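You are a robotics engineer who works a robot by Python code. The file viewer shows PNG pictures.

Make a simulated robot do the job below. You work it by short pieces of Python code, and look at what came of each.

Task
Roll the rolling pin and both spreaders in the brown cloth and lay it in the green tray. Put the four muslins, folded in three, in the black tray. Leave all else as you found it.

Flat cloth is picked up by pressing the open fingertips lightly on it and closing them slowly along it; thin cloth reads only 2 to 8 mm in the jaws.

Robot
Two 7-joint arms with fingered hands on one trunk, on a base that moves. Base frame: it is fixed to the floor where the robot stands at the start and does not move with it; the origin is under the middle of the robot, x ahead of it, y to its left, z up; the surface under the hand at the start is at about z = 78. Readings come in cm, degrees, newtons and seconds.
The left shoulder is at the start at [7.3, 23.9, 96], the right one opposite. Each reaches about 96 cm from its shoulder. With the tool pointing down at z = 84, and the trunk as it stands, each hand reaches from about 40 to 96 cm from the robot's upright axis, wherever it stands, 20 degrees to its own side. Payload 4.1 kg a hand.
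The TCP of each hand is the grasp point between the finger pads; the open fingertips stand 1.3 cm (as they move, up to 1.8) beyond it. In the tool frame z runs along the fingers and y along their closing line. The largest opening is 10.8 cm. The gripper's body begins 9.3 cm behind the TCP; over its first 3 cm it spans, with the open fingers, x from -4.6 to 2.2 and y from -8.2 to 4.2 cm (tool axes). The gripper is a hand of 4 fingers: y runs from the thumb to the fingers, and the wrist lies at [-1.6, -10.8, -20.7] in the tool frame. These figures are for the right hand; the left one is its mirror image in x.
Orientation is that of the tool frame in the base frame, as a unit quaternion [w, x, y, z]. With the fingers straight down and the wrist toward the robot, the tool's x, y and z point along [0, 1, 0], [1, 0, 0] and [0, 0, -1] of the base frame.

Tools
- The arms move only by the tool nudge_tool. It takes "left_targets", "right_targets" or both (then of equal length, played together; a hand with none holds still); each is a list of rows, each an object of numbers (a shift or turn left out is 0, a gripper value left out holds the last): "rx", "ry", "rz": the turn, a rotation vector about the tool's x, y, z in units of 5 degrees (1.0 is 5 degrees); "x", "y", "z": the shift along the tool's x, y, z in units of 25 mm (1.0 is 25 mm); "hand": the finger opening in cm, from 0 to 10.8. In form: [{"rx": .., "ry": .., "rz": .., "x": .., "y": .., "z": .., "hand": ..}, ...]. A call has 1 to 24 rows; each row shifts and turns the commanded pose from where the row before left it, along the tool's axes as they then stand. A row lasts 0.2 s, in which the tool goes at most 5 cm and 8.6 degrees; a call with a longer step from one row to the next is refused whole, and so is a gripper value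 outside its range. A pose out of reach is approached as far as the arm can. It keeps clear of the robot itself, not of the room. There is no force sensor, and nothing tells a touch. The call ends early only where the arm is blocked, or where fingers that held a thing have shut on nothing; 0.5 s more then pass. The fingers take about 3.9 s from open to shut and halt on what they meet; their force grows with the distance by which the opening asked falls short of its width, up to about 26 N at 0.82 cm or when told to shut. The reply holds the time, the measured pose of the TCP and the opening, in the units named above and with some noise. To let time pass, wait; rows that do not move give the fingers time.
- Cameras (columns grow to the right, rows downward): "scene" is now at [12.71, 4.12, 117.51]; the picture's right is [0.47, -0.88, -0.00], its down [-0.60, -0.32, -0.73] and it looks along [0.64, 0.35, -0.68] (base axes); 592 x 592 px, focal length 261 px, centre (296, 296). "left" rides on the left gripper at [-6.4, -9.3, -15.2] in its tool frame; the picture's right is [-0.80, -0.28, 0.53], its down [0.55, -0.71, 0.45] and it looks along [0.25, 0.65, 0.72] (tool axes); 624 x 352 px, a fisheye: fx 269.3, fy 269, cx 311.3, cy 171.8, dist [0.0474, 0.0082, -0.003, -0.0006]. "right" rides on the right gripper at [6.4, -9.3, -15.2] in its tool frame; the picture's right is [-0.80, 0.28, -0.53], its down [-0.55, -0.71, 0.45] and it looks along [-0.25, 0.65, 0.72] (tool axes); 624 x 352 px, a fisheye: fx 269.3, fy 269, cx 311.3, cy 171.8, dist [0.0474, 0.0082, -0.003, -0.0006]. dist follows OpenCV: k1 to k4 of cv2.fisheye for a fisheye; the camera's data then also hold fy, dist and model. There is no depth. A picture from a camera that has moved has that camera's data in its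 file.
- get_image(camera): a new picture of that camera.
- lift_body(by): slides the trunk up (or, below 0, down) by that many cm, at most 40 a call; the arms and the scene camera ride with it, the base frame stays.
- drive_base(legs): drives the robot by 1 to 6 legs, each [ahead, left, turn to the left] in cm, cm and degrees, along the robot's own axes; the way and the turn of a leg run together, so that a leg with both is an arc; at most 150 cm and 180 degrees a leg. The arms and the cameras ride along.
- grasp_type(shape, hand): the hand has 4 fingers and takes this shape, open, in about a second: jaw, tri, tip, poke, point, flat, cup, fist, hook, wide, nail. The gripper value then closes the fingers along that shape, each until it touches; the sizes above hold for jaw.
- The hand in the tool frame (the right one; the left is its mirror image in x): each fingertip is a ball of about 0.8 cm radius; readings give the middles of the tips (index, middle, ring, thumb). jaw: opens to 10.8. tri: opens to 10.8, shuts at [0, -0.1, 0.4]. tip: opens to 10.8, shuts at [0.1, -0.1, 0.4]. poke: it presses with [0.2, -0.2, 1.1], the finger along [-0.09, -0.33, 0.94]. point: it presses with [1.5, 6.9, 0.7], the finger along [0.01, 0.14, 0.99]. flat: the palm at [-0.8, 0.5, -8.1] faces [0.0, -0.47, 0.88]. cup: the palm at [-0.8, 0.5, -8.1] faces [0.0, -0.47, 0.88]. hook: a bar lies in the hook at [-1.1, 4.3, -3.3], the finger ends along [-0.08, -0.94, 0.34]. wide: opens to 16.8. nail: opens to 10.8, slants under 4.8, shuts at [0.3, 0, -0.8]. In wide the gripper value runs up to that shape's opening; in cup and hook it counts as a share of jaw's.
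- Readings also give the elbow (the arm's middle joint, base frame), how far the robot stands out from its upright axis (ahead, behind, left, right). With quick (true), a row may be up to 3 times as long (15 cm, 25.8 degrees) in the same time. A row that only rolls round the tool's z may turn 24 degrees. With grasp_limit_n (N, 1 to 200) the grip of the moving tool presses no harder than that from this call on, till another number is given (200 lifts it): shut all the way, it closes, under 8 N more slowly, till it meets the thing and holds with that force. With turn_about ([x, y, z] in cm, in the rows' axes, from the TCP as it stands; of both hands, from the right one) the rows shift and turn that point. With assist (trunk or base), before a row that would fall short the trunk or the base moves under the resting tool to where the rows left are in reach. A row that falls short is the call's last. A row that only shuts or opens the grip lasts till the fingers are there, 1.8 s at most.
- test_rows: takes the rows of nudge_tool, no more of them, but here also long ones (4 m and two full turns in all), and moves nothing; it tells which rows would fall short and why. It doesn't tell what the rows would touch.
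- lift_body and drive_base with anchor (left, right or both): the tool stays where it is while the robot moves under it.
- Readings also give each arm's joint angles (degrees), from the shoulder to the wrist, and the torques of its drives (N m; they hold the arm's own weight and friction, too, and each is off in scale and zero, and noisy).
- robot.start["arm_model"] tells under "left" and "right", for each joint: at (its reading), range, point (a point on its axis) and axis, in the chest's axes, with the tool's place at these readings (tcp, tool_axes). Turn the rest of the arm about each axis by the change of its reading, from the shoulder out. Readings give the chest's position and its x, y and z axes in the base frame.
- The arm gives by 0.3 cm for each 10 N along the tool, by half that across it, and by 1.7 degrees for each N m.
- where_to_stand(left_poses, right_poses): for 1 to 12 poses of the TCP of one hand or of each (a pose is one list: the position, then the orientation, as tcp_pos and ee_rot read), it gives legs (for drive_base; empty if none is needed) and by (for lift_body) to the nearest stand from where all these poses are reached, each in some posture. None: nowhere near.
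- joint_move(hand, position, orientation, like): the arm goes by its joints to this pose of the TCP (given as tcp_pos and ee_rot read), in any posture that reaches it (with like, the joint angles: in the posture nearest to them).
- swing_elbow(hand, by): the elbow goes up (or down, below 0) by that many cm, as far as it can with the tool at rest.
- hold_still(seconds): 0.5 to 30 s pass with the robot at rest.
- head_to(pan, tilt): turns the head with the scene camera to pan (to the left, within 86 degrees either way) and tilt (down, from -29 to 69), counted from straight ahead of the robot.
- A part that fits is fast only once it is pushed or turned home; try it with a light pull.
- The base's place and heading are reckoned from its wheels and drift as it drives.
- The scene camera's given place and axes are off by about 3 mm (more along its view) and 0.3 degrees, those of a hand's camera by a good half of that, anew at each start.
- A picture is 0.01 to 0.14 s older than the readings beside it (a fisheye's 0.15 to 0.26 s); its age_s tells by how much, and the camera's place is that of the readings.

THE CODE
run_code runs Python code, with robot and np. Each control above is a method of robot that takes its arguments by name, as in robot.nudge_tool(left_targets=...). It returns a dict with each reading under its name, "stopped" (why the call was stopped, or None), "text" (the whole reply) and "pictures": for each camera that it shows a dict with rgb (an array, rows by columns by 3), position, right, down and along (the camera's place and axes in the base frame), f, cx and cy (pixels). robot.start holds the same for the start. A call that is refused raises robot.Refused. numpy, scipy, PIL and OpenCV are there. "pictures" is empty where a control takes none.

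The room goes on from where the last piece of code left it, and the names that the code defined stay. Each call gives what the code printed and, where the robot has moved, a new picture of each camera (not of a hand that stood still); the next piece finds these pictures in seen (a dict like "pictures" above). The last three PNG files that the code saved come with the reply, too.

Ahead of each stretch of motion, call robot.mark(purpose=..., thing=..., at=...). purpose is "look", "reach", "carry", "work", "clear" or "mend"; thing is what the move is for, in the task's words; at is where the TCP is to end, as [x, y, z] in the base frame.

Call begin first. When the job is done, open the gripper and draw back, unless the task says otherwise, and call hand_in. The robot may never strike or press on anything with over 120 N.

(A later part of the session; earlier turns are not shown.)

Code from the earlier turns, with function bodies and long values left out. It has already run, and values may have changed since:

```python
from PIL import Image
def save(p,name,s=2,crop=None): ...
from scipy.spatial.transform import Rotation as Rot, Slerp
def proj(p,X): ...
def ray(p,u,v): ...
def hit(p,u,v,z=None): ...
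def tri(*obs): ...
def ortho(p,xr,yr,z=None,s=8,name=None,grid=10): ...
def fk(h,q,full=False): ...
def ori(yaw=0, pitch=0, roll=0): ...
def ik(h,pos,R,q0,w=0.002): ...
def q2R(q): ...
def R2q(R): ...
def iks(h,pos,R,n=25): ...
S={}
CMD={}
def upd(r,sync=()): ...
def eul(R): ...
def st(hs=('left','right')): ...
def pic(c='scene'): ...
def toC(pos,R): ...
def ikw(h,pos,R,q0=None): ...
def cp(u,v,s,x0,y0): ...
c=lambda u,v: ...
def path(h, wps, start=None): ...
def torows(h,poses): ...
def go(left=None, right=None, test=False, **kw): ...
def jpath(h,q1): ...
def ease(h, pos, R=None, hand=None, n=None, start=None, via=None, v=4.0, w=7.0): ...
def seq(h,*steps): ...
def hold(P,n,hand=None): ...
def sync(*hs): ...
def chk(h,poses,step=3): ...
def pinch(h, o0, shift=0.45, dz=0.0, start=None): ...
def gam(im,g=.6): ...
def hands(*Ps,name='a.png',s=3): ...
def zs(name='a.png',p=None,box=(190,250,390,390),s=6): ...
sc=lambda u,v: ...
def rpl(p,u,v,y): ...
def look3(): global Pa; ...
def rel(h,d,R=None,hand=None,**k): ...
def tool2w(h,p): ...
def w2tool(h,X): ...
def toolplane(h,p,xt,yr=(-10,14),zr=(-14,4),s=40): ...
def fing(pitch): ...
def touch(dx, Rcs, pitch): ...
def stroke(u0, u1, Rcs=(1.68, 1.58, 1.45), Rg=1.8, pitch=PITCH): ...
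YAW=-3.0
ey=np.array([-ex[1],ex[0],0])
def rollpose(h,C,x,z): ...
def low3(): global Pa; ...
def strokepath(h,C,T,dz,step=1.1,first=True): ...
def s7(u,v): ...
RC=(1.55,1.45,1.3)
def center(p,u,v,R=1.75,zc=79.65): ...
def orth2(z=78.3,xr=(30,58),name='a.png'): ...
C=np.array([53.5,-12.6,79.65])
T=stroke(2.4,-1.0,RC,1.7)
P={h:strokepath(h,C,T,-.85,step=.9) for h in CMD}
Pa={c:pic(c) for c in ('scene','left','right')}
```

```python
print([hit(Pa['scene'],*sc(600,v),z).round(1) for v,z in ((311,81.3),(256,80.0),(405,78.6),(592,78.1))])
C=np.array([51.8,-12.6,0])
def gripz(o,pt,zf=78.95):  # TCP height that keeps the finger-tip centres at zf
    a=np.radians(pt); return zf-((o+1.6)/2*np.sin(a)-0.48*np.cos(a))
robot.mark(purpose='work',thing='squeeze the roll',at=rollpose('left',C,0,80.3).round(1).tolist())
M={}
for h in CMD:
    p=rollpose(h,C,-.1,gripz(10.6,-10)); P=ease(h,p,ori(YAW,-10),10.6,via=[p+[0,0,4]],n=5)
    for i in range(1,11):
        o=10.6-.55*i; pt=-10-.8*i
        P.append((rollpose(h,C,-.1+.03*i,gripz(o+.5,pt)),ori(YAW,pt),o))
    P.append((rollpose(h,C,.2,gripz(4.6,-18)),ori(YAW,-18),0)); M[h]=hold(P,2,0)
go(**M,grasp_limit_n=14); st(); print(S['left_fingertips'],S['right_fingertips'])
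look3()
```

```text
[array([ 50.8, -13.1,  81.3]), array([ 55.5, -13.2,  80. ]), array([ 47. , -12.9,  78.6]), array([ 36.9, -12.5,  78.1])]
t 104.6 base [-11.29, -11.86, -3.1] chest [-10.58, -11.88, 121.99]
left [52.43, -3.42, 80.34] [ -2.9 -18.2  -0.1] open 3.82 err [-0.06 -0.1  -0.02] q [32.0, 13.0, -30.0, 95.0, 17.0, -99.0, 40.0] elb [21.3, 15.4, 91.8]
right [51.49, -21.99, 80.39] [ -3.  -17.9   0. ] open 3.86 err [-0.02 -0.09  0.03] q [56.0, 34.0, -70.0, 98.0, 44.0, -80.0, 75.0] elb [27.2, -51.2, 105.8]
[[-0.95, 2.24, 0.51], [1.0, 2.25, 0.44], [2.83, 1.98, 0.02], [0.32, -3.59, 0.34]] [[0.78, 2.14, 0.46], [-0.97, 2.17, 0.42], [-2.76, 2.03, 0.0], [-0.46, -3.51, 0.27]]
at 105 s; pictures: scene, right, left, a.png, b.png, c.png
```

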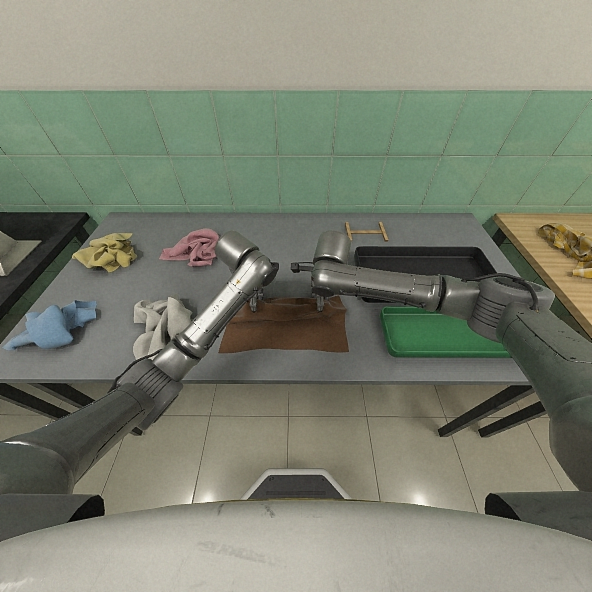

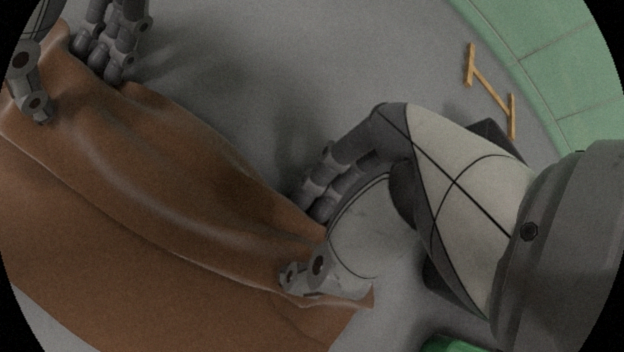

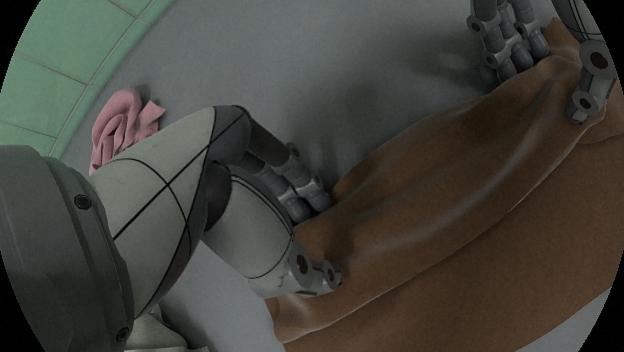

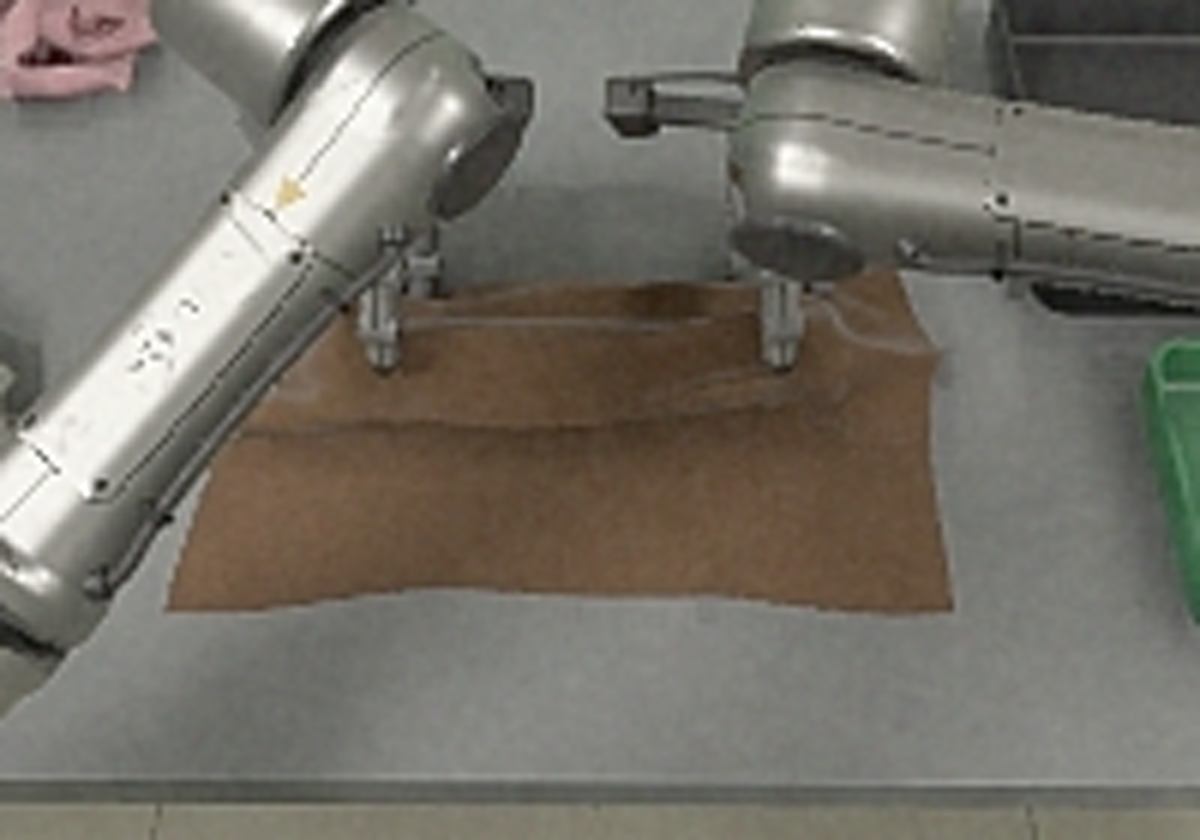

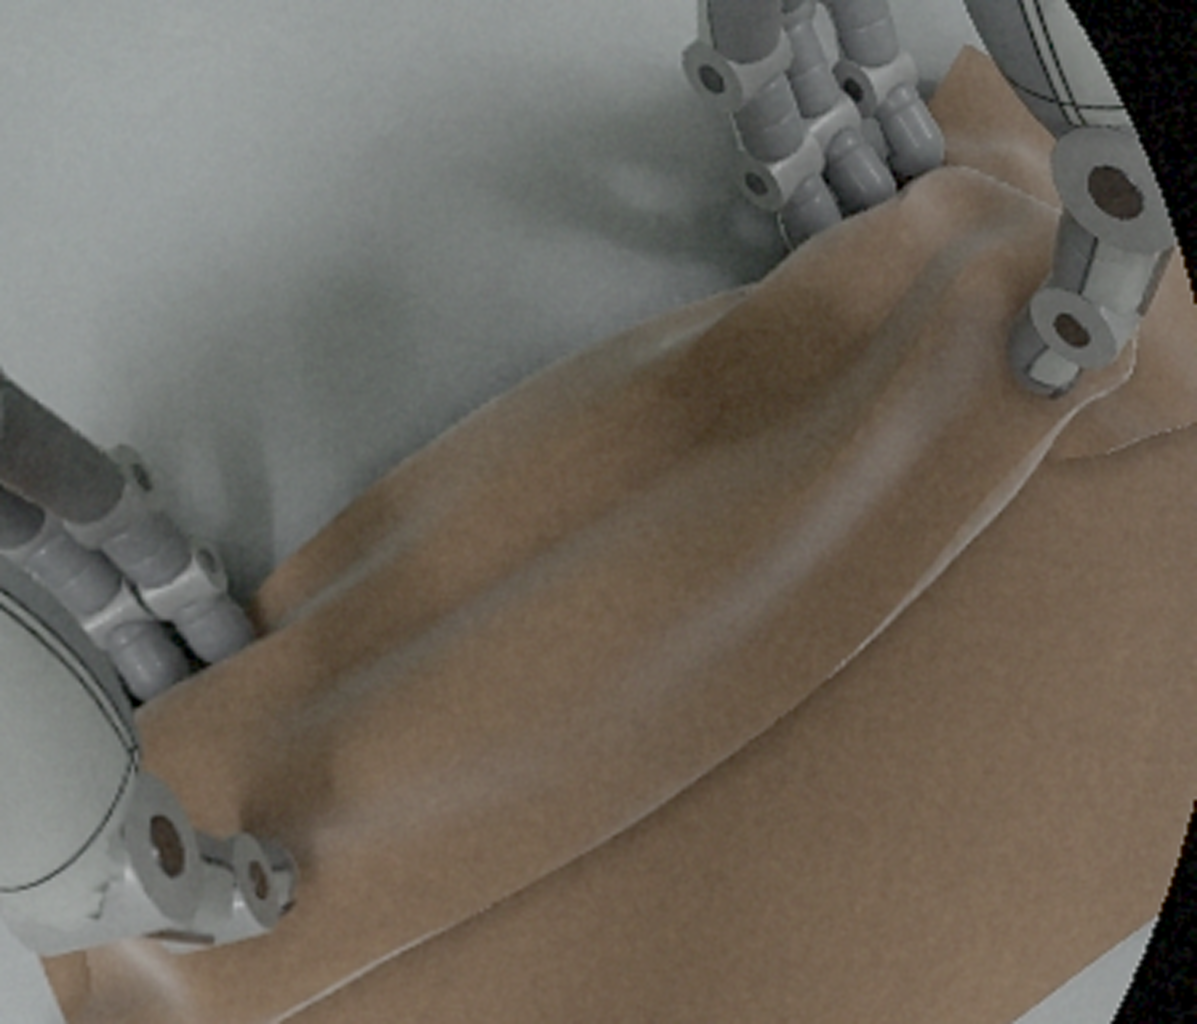

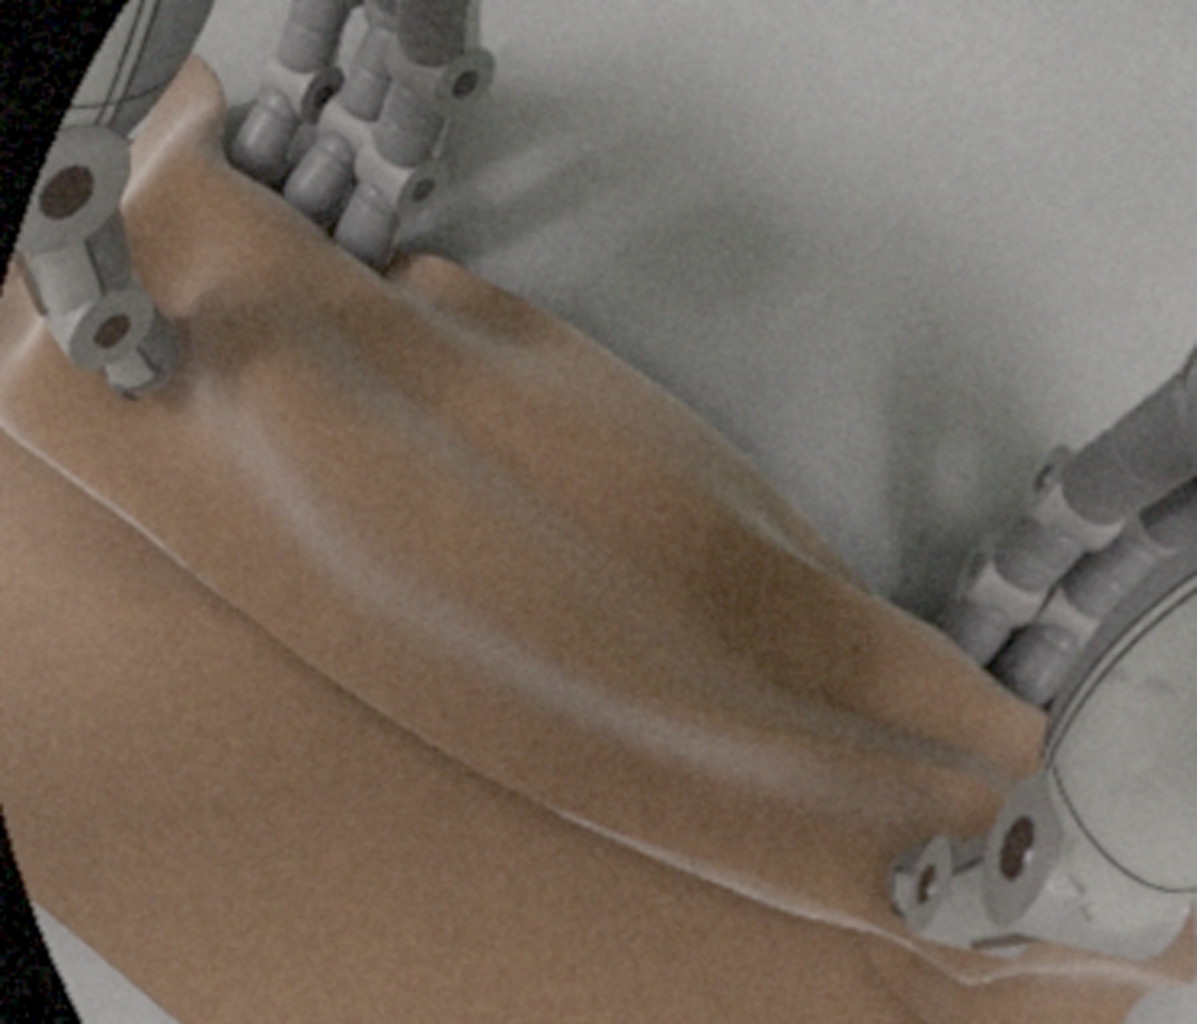

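```python
def turn(h,C,ang,d=(0,0,0),n=None,start=None):
    p,R=start or CMD[h]; C=np.array(C,float); n=n or int(np.ceil(abs(ang)/6.5)); out=[]
    for i in range(1,n+1):
        Q=Rot.from_rotvec(-ey*np.radians(ang*i/n)).as_matrix()
        out.append((C+Q@(p-C)+np.array(d)*i/n,Q@R,None))
    return out
robot.mark(purpose='work',thing='roll the brown cloth',at=[50.5,-3.3,81.5])
go(**{h:turn(h,(50.45,-12.6,79.65),55,(0,0,.45)) for h in CMD}); st(); print(S['left_fingertips'],S['right_fingertips'])
look3()
```

```text
t 107.5 base [-11.29, -11.86, -3.1] chest [-10.91, -11.86, 122.0]
left [51.19, -3.33, 81.94] [-3.  37.1  0.3] open 0.19 err [-0.05 -0.07  0.16] q [6.0, 16.0, -39.0, 103.0, -45.0, -48.0, 64.0] elb [4.4, 19.6, 85.1]
right [50.18, -21.88, 81.97] [-3.  36.9 -0.1] open 0.36 err [-0.09 -0.05  0.19] q [40.0, 35.0, -84.0, 103.0, -33.0, -78.0, 104.0] elb [19.3, -53.9, 97.7]
[[-0.82, -0.28, 0.27], [0.97, 0.13, 0.39], [2.67, 0.01, 0.14], [0.03, -1.92, 0.33]] [[0.83, -0.04, 0.31], [-0.84, 0.1, 0.55], [-2.65, -0.04, 0.06], [-0.06, -1.91, 0.35]]
at 108 s; pictures: scene, right, left, a.png, b.png, c.png
```

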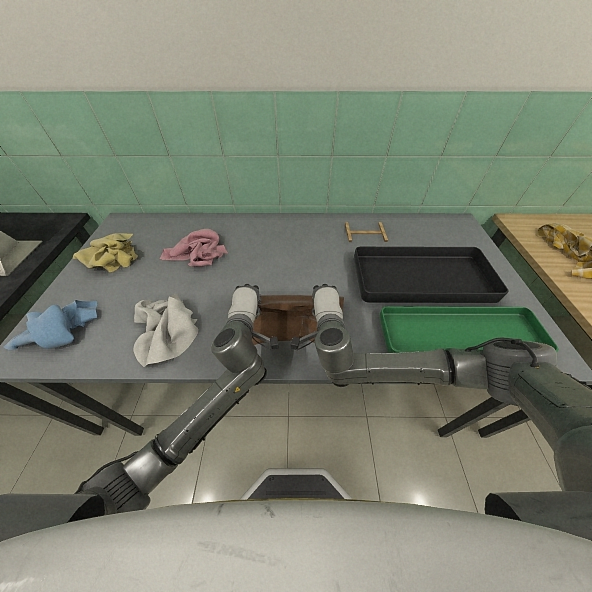

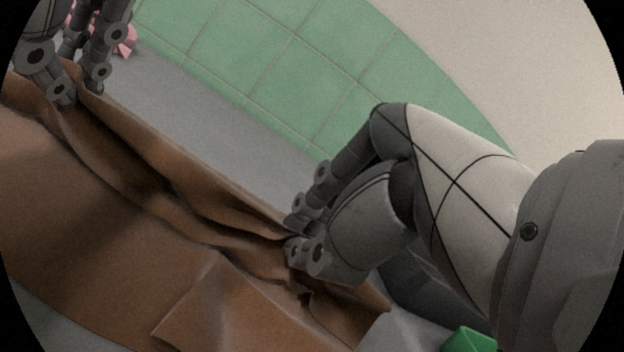

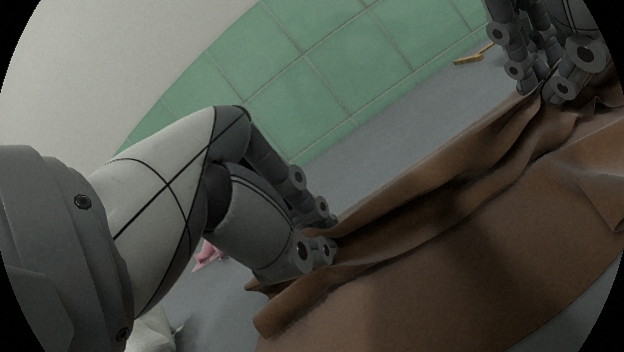

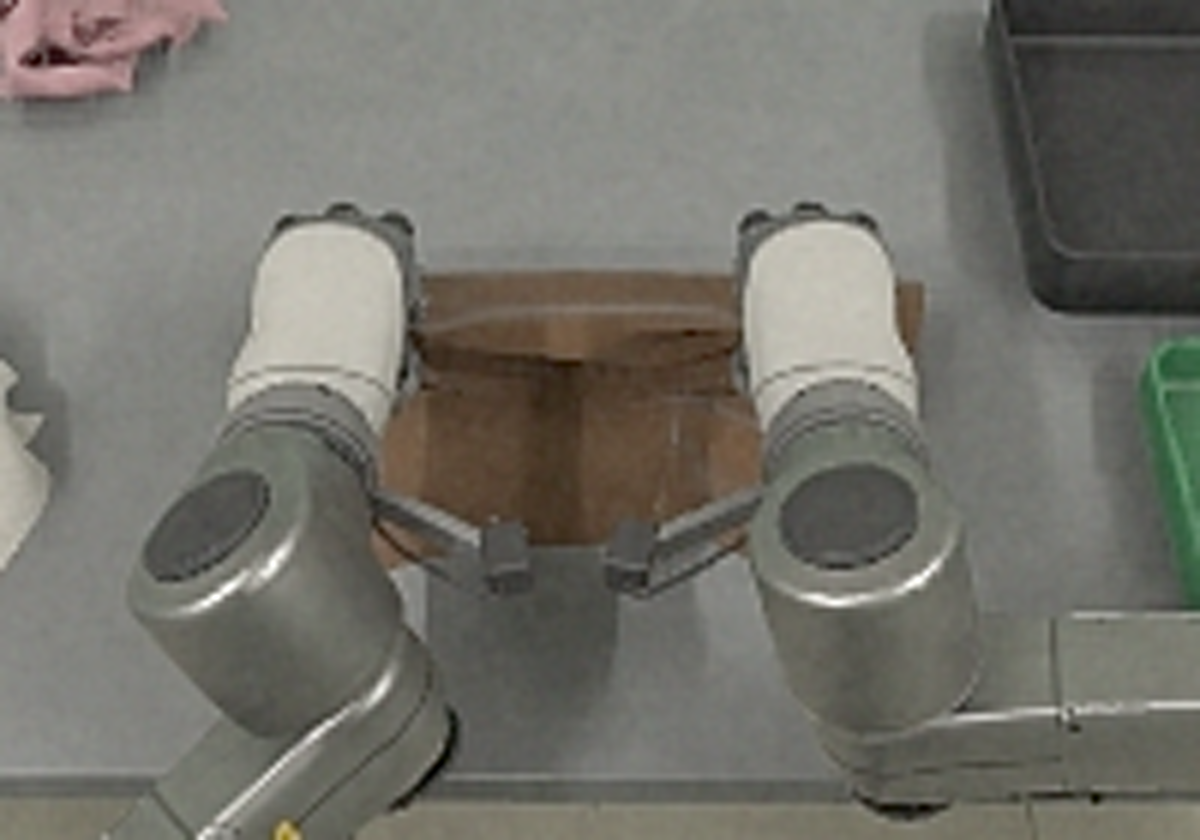

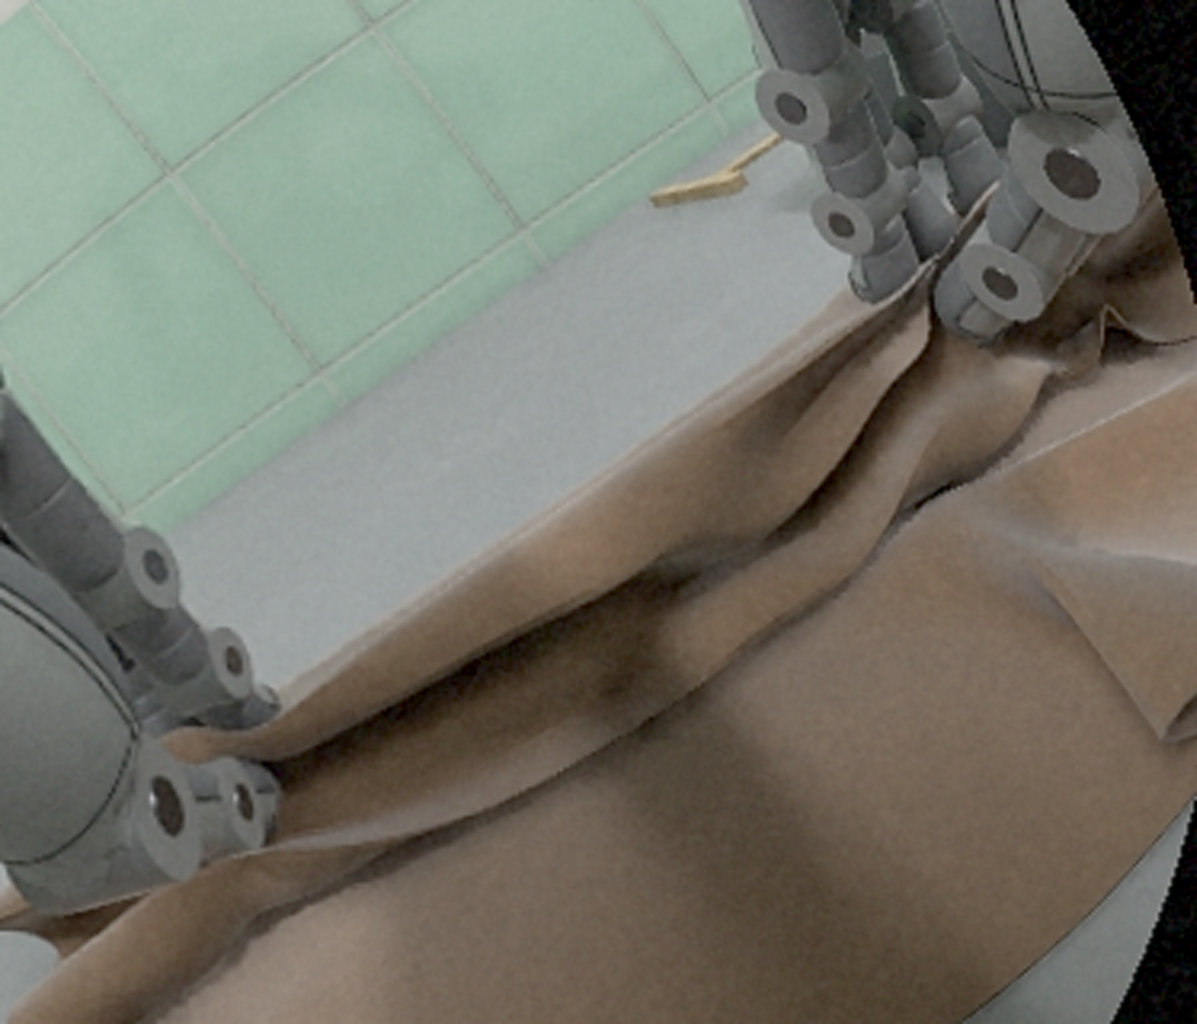

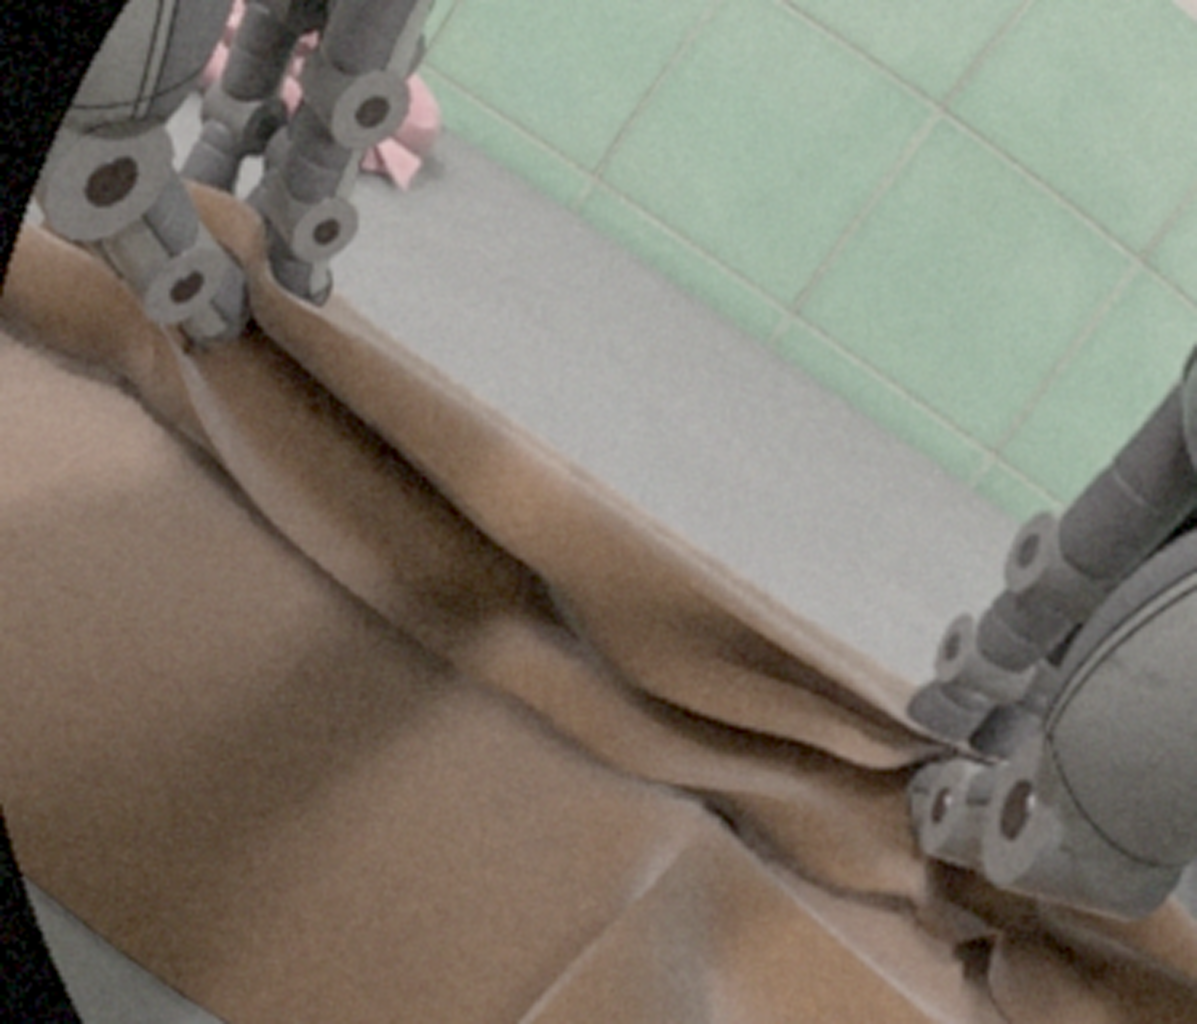

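```python
robot.mark(purpose='mend',thing='open the slack first turn of the brown cloth',at=[47,-1,87])
M={}
for h in CMD:
    sg=1 if h=='left' else -1
    M[h]=seq(h,rel(h,(0,0,.6),hand=3.0,n=4),rel(h,(-3.5,2.5*sg,6),R=ori(YAW,5),n=7,via=[CMD[h][0]+[-1.5,0,4]]))
go(**M); st()
look3(); orth2(79,(34,62),'b.png')
```

```text
t 110.8 base [-11.3, -11.86, -3.1] chest [-10.69, -11.89, 121.99]
left [47.75, -0.83, 87.71] [-3.1  5.1 -0.3] open 2.98 err [ 0.01 -0.07 -0.07] q [20.0, 18.0, -33.0, 122.0, -1.0, -95.0, 42.0] elb [14.0, 20.0, 88.3]
right [46.68, -24.44, 87.75] [-2.9  4.9  0.2] open 2.98 err [-0.09 -0.11 -0.03] q [48.0, 42.0, -71.0, 124.0, 16.0, -88.0, 86.0] elb [22.3, -57.3, 104.3]
at 111 s; pictures: scene, right, left, a.png, c.png, b.png
```

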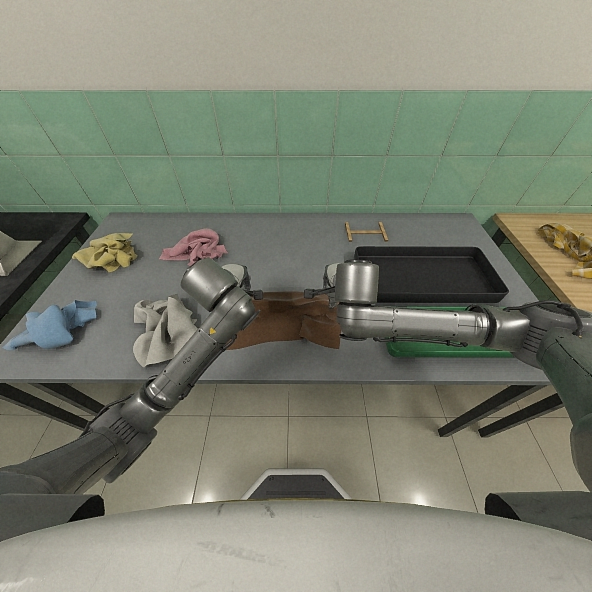

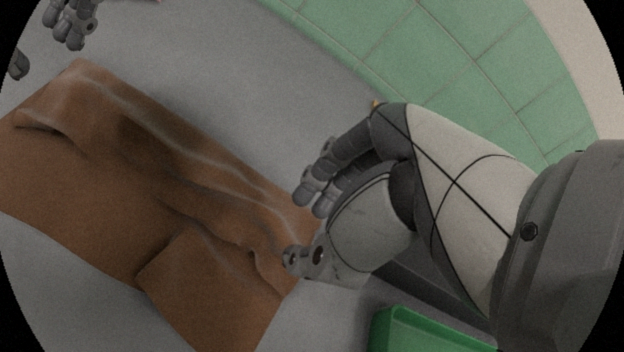

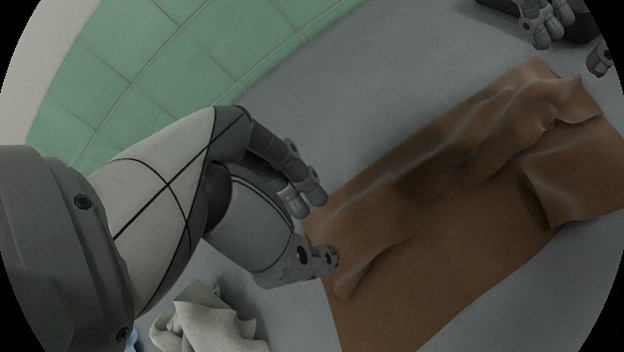

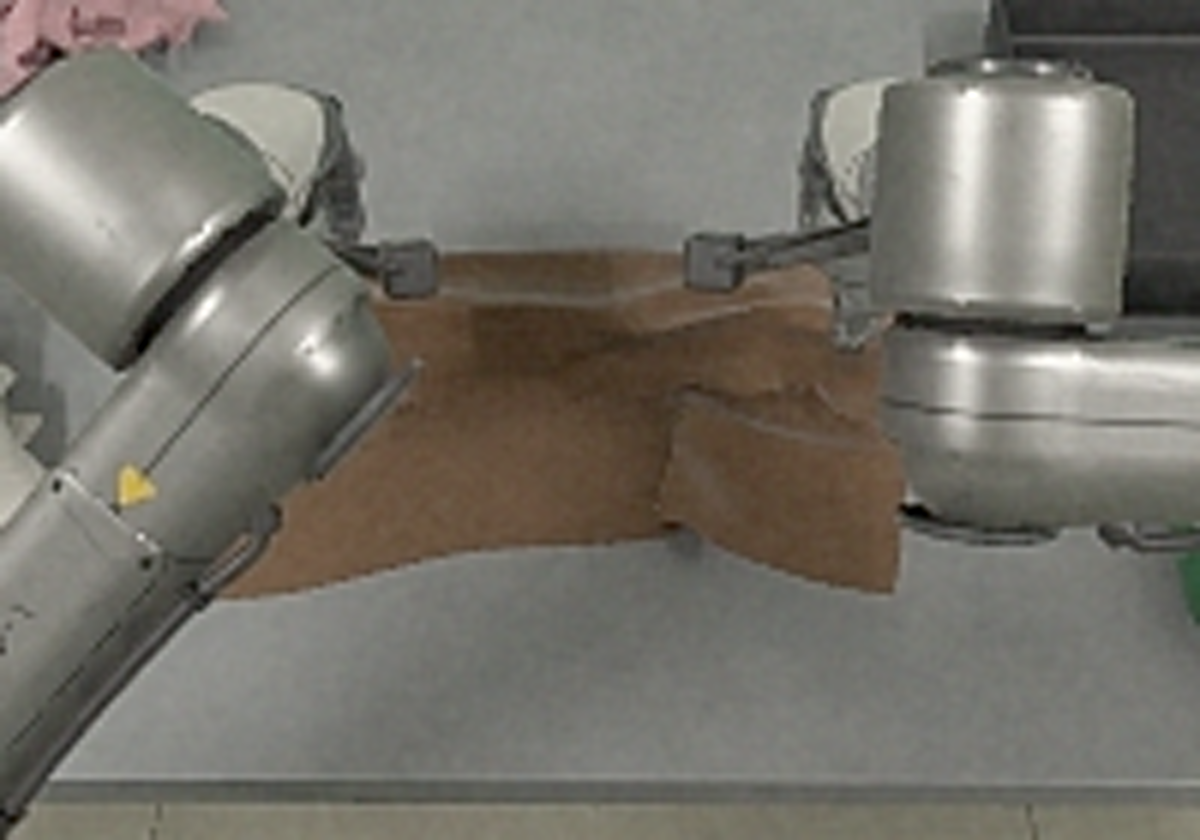

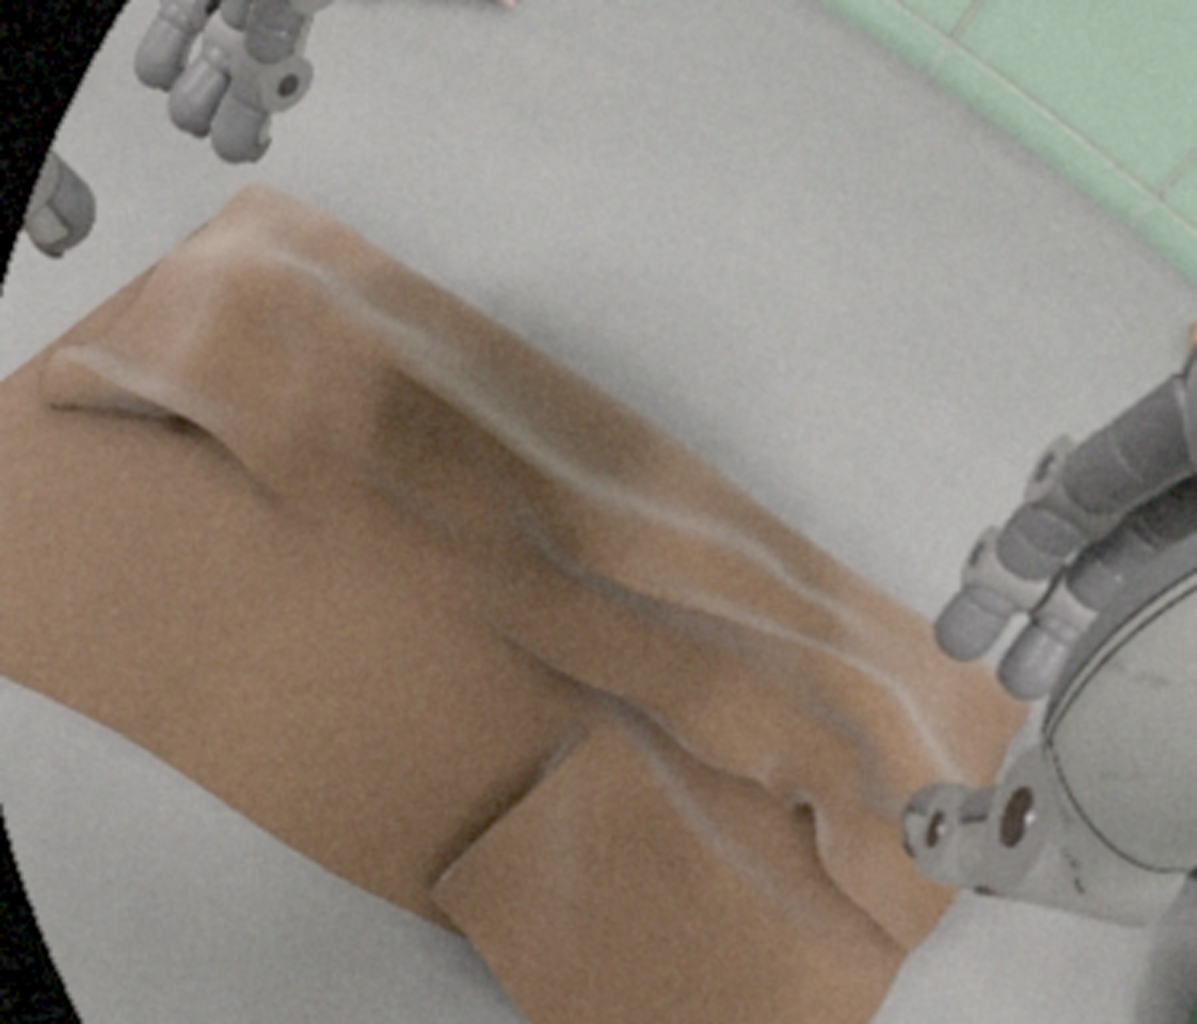

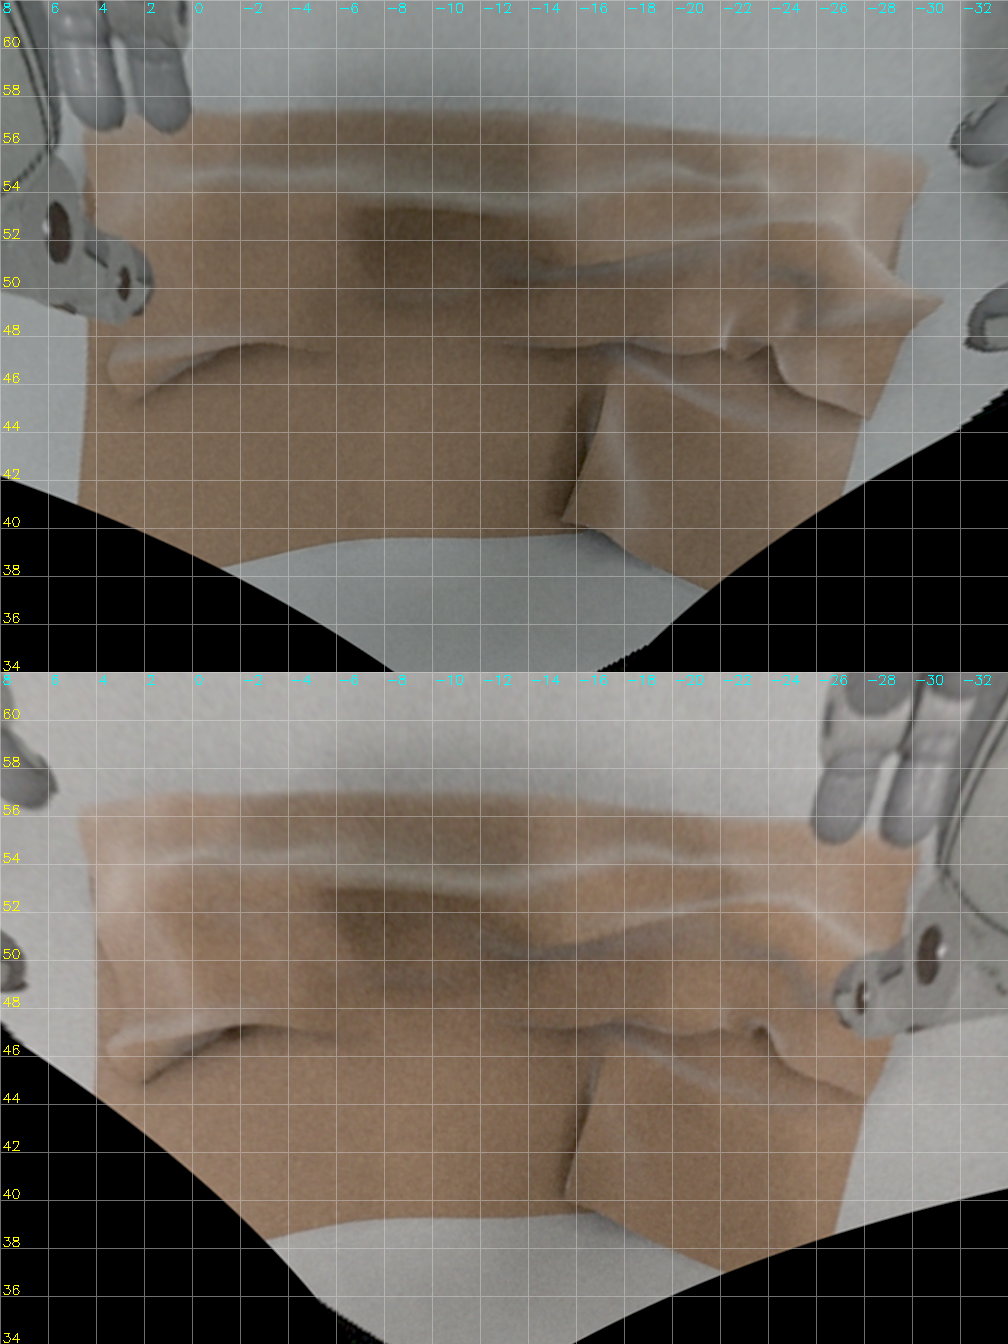

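```python
robot.mark(purpose='mend',thing='edge of the brown cloth',at=[46.8,1,79.6])
L=ease('left',(46.9,1.0,79.6),ori(YAW,0),3.6,via=[(46.9,1,84)],n=6); Rr=ease('right',(48.1,-24.3,79.62),ori(YAW,0),3.2,via=[(48.1,-24.3,84)],n=6)
go(left=L,right=Rr,grasp_limit_n=200); st()
Pa={c:pic(c) for c in ('left','right')}
go(left=pinch('left',3.6,.1),right=pinch('right',3.2,.25)); st()
Pb={c:pic(c) for c in ('left','right')}
go(**{h:ease(h,CMD[h][0]+[0.3,0,3],n=3) for h in CMD}); st()
hands(Pa,Pb)
```

```text
t 112.5 base [-11.3, -11.86, -3.1] chest [-10.74, -11.86, 121.96]
left [46.89, 0.94, 79.54] [-3.1  0.2  0. ] open 3.57 err [-0.01 -0.06 -0.06] q [15.0, 19.0, -33.0, 114.0, 0.0, -86.0, 41.0] elb [10.4, 21.2, 87.1]
right [48.02, -24.39, 79.66] [-2.8  0.4 -0.1] open 3.21 err [-0.08 -0.09  0.04] q [45.0, 39.0, -73.0, 112.0, 15.0, -79.0, 85.0] elb [21.5, -55.8, 101.6]
t 115.2 base [-11.29, -11.86, -3.1] chest [-10.73, -11.87, 121.96]
left [46.52, 0.89, 79.66] [-3.2  0.2  0. ] open 0.0 err [-0.02 -0.13  0.06] q [14.0, 19.0, -33.0, 115.0, 0.0, -86.0, 41.0] elb [10.2, 21.2, 87.0]
right [47.36, -24.35, 79.67] [-2.8  0.4 -0.1] open 0.0 err [ 0.06 -0.09  0.05] q [44.0, 39.0, -74.0, 113.0, 15.0, -80.0, 85.0] elb [21.3, -55.9, 101.4]
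t 116.6 base [-11.3, -11.86, -3.1] chest [-10.67, -11.87, 121.93]
left [46.81, 0.95, 82.59] [-3.2  0.2  0. ] open 0.0 err [-0.03 -0.07 -0.01] q [16.0, 19.0, -32.0, 118.0, 2.0, -91.0, 40.0] elb [11.7, 21.0, 87.5]
right [47.62, -24.29, 82.56] [-2.8  0.3  0. ] open 0.0 err [ 0.02 -0.03 -0.06] q [46.0, 40.0, -72.0, 116.0, 18.0, -83.0, 85.0] elb [22.2, -56.3, 102.9]
at 117 s; pictures: scene, right, left, a.png
```

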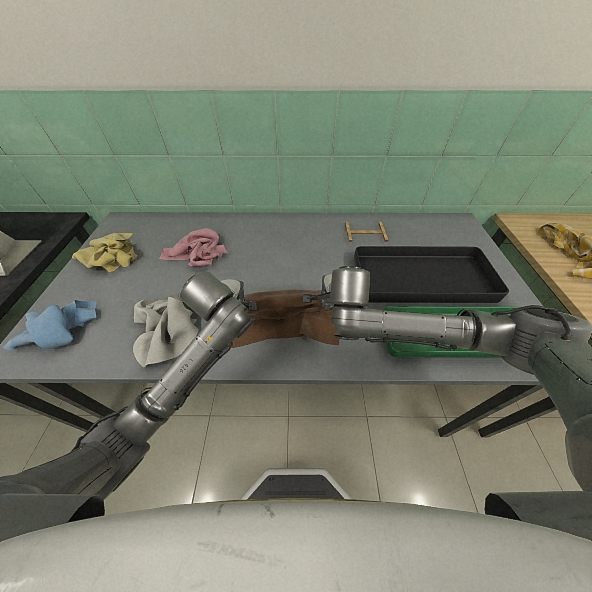

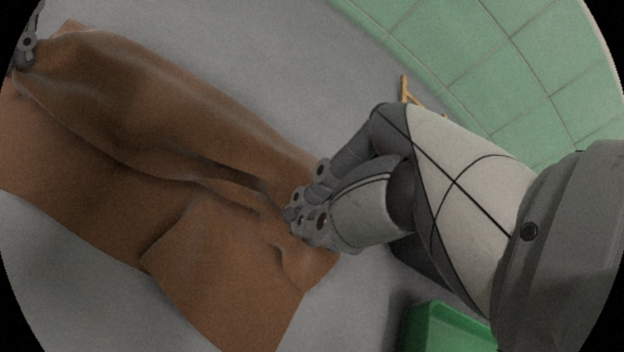

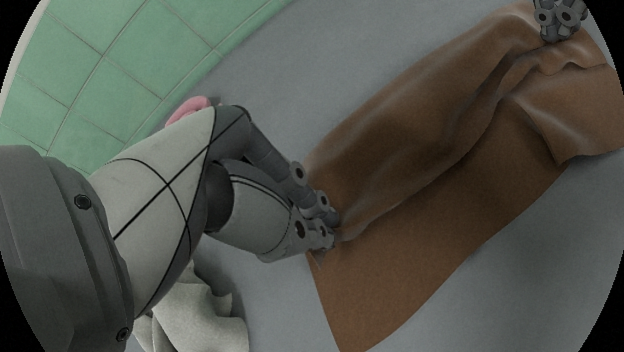

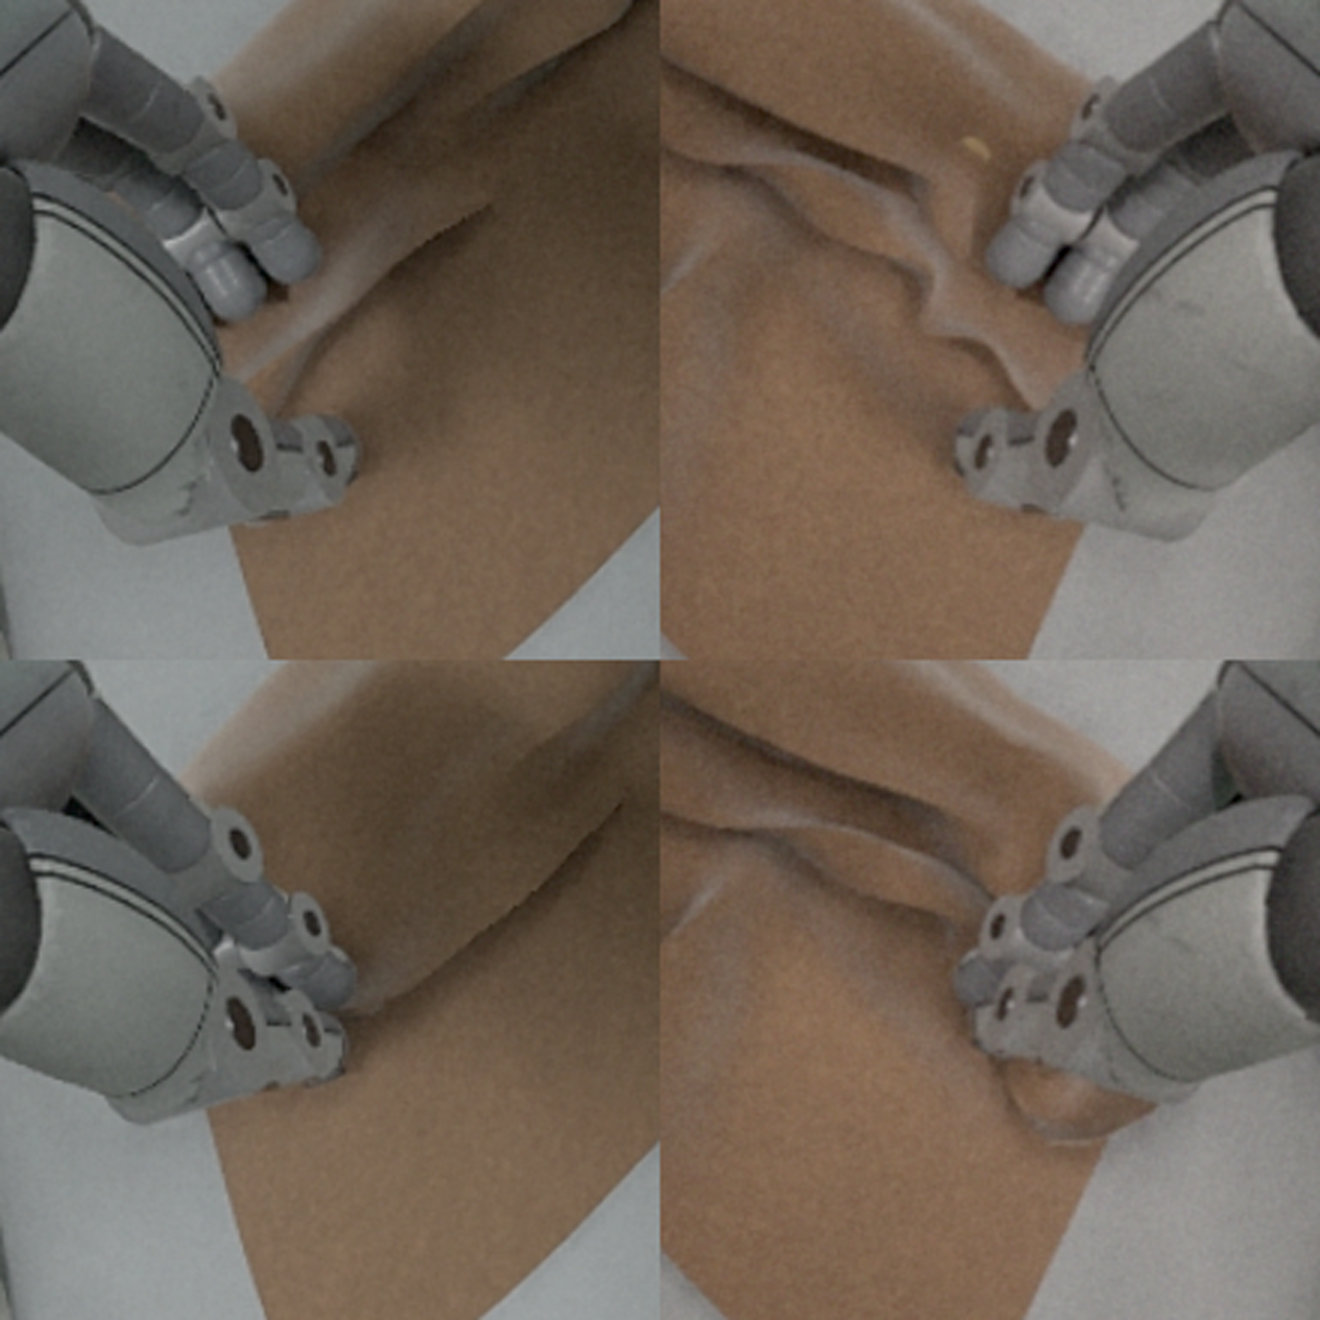

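```python
Pa={c:pic(c) for c in ('scene','left','right')}
save(gam(Pa['right']['rgb']),'a.png',5,(150,130,390,340)); save(gam(Pa['left']['rgb']),'b.png',6,(440,0,624,170))
a=ortho(Pa['left'],(38,58),(-34,-14),z=78.8,s=40,grid=2); b=ortho(Pa['right'],(38,58),(-34,-14),z=78.8,s=40,grid=2)
Image.fromarray(gam(np.hstack([a,b]))).save('c.png')
```

```text
at 117 s; pictures: a.png, b.png, c.png
```

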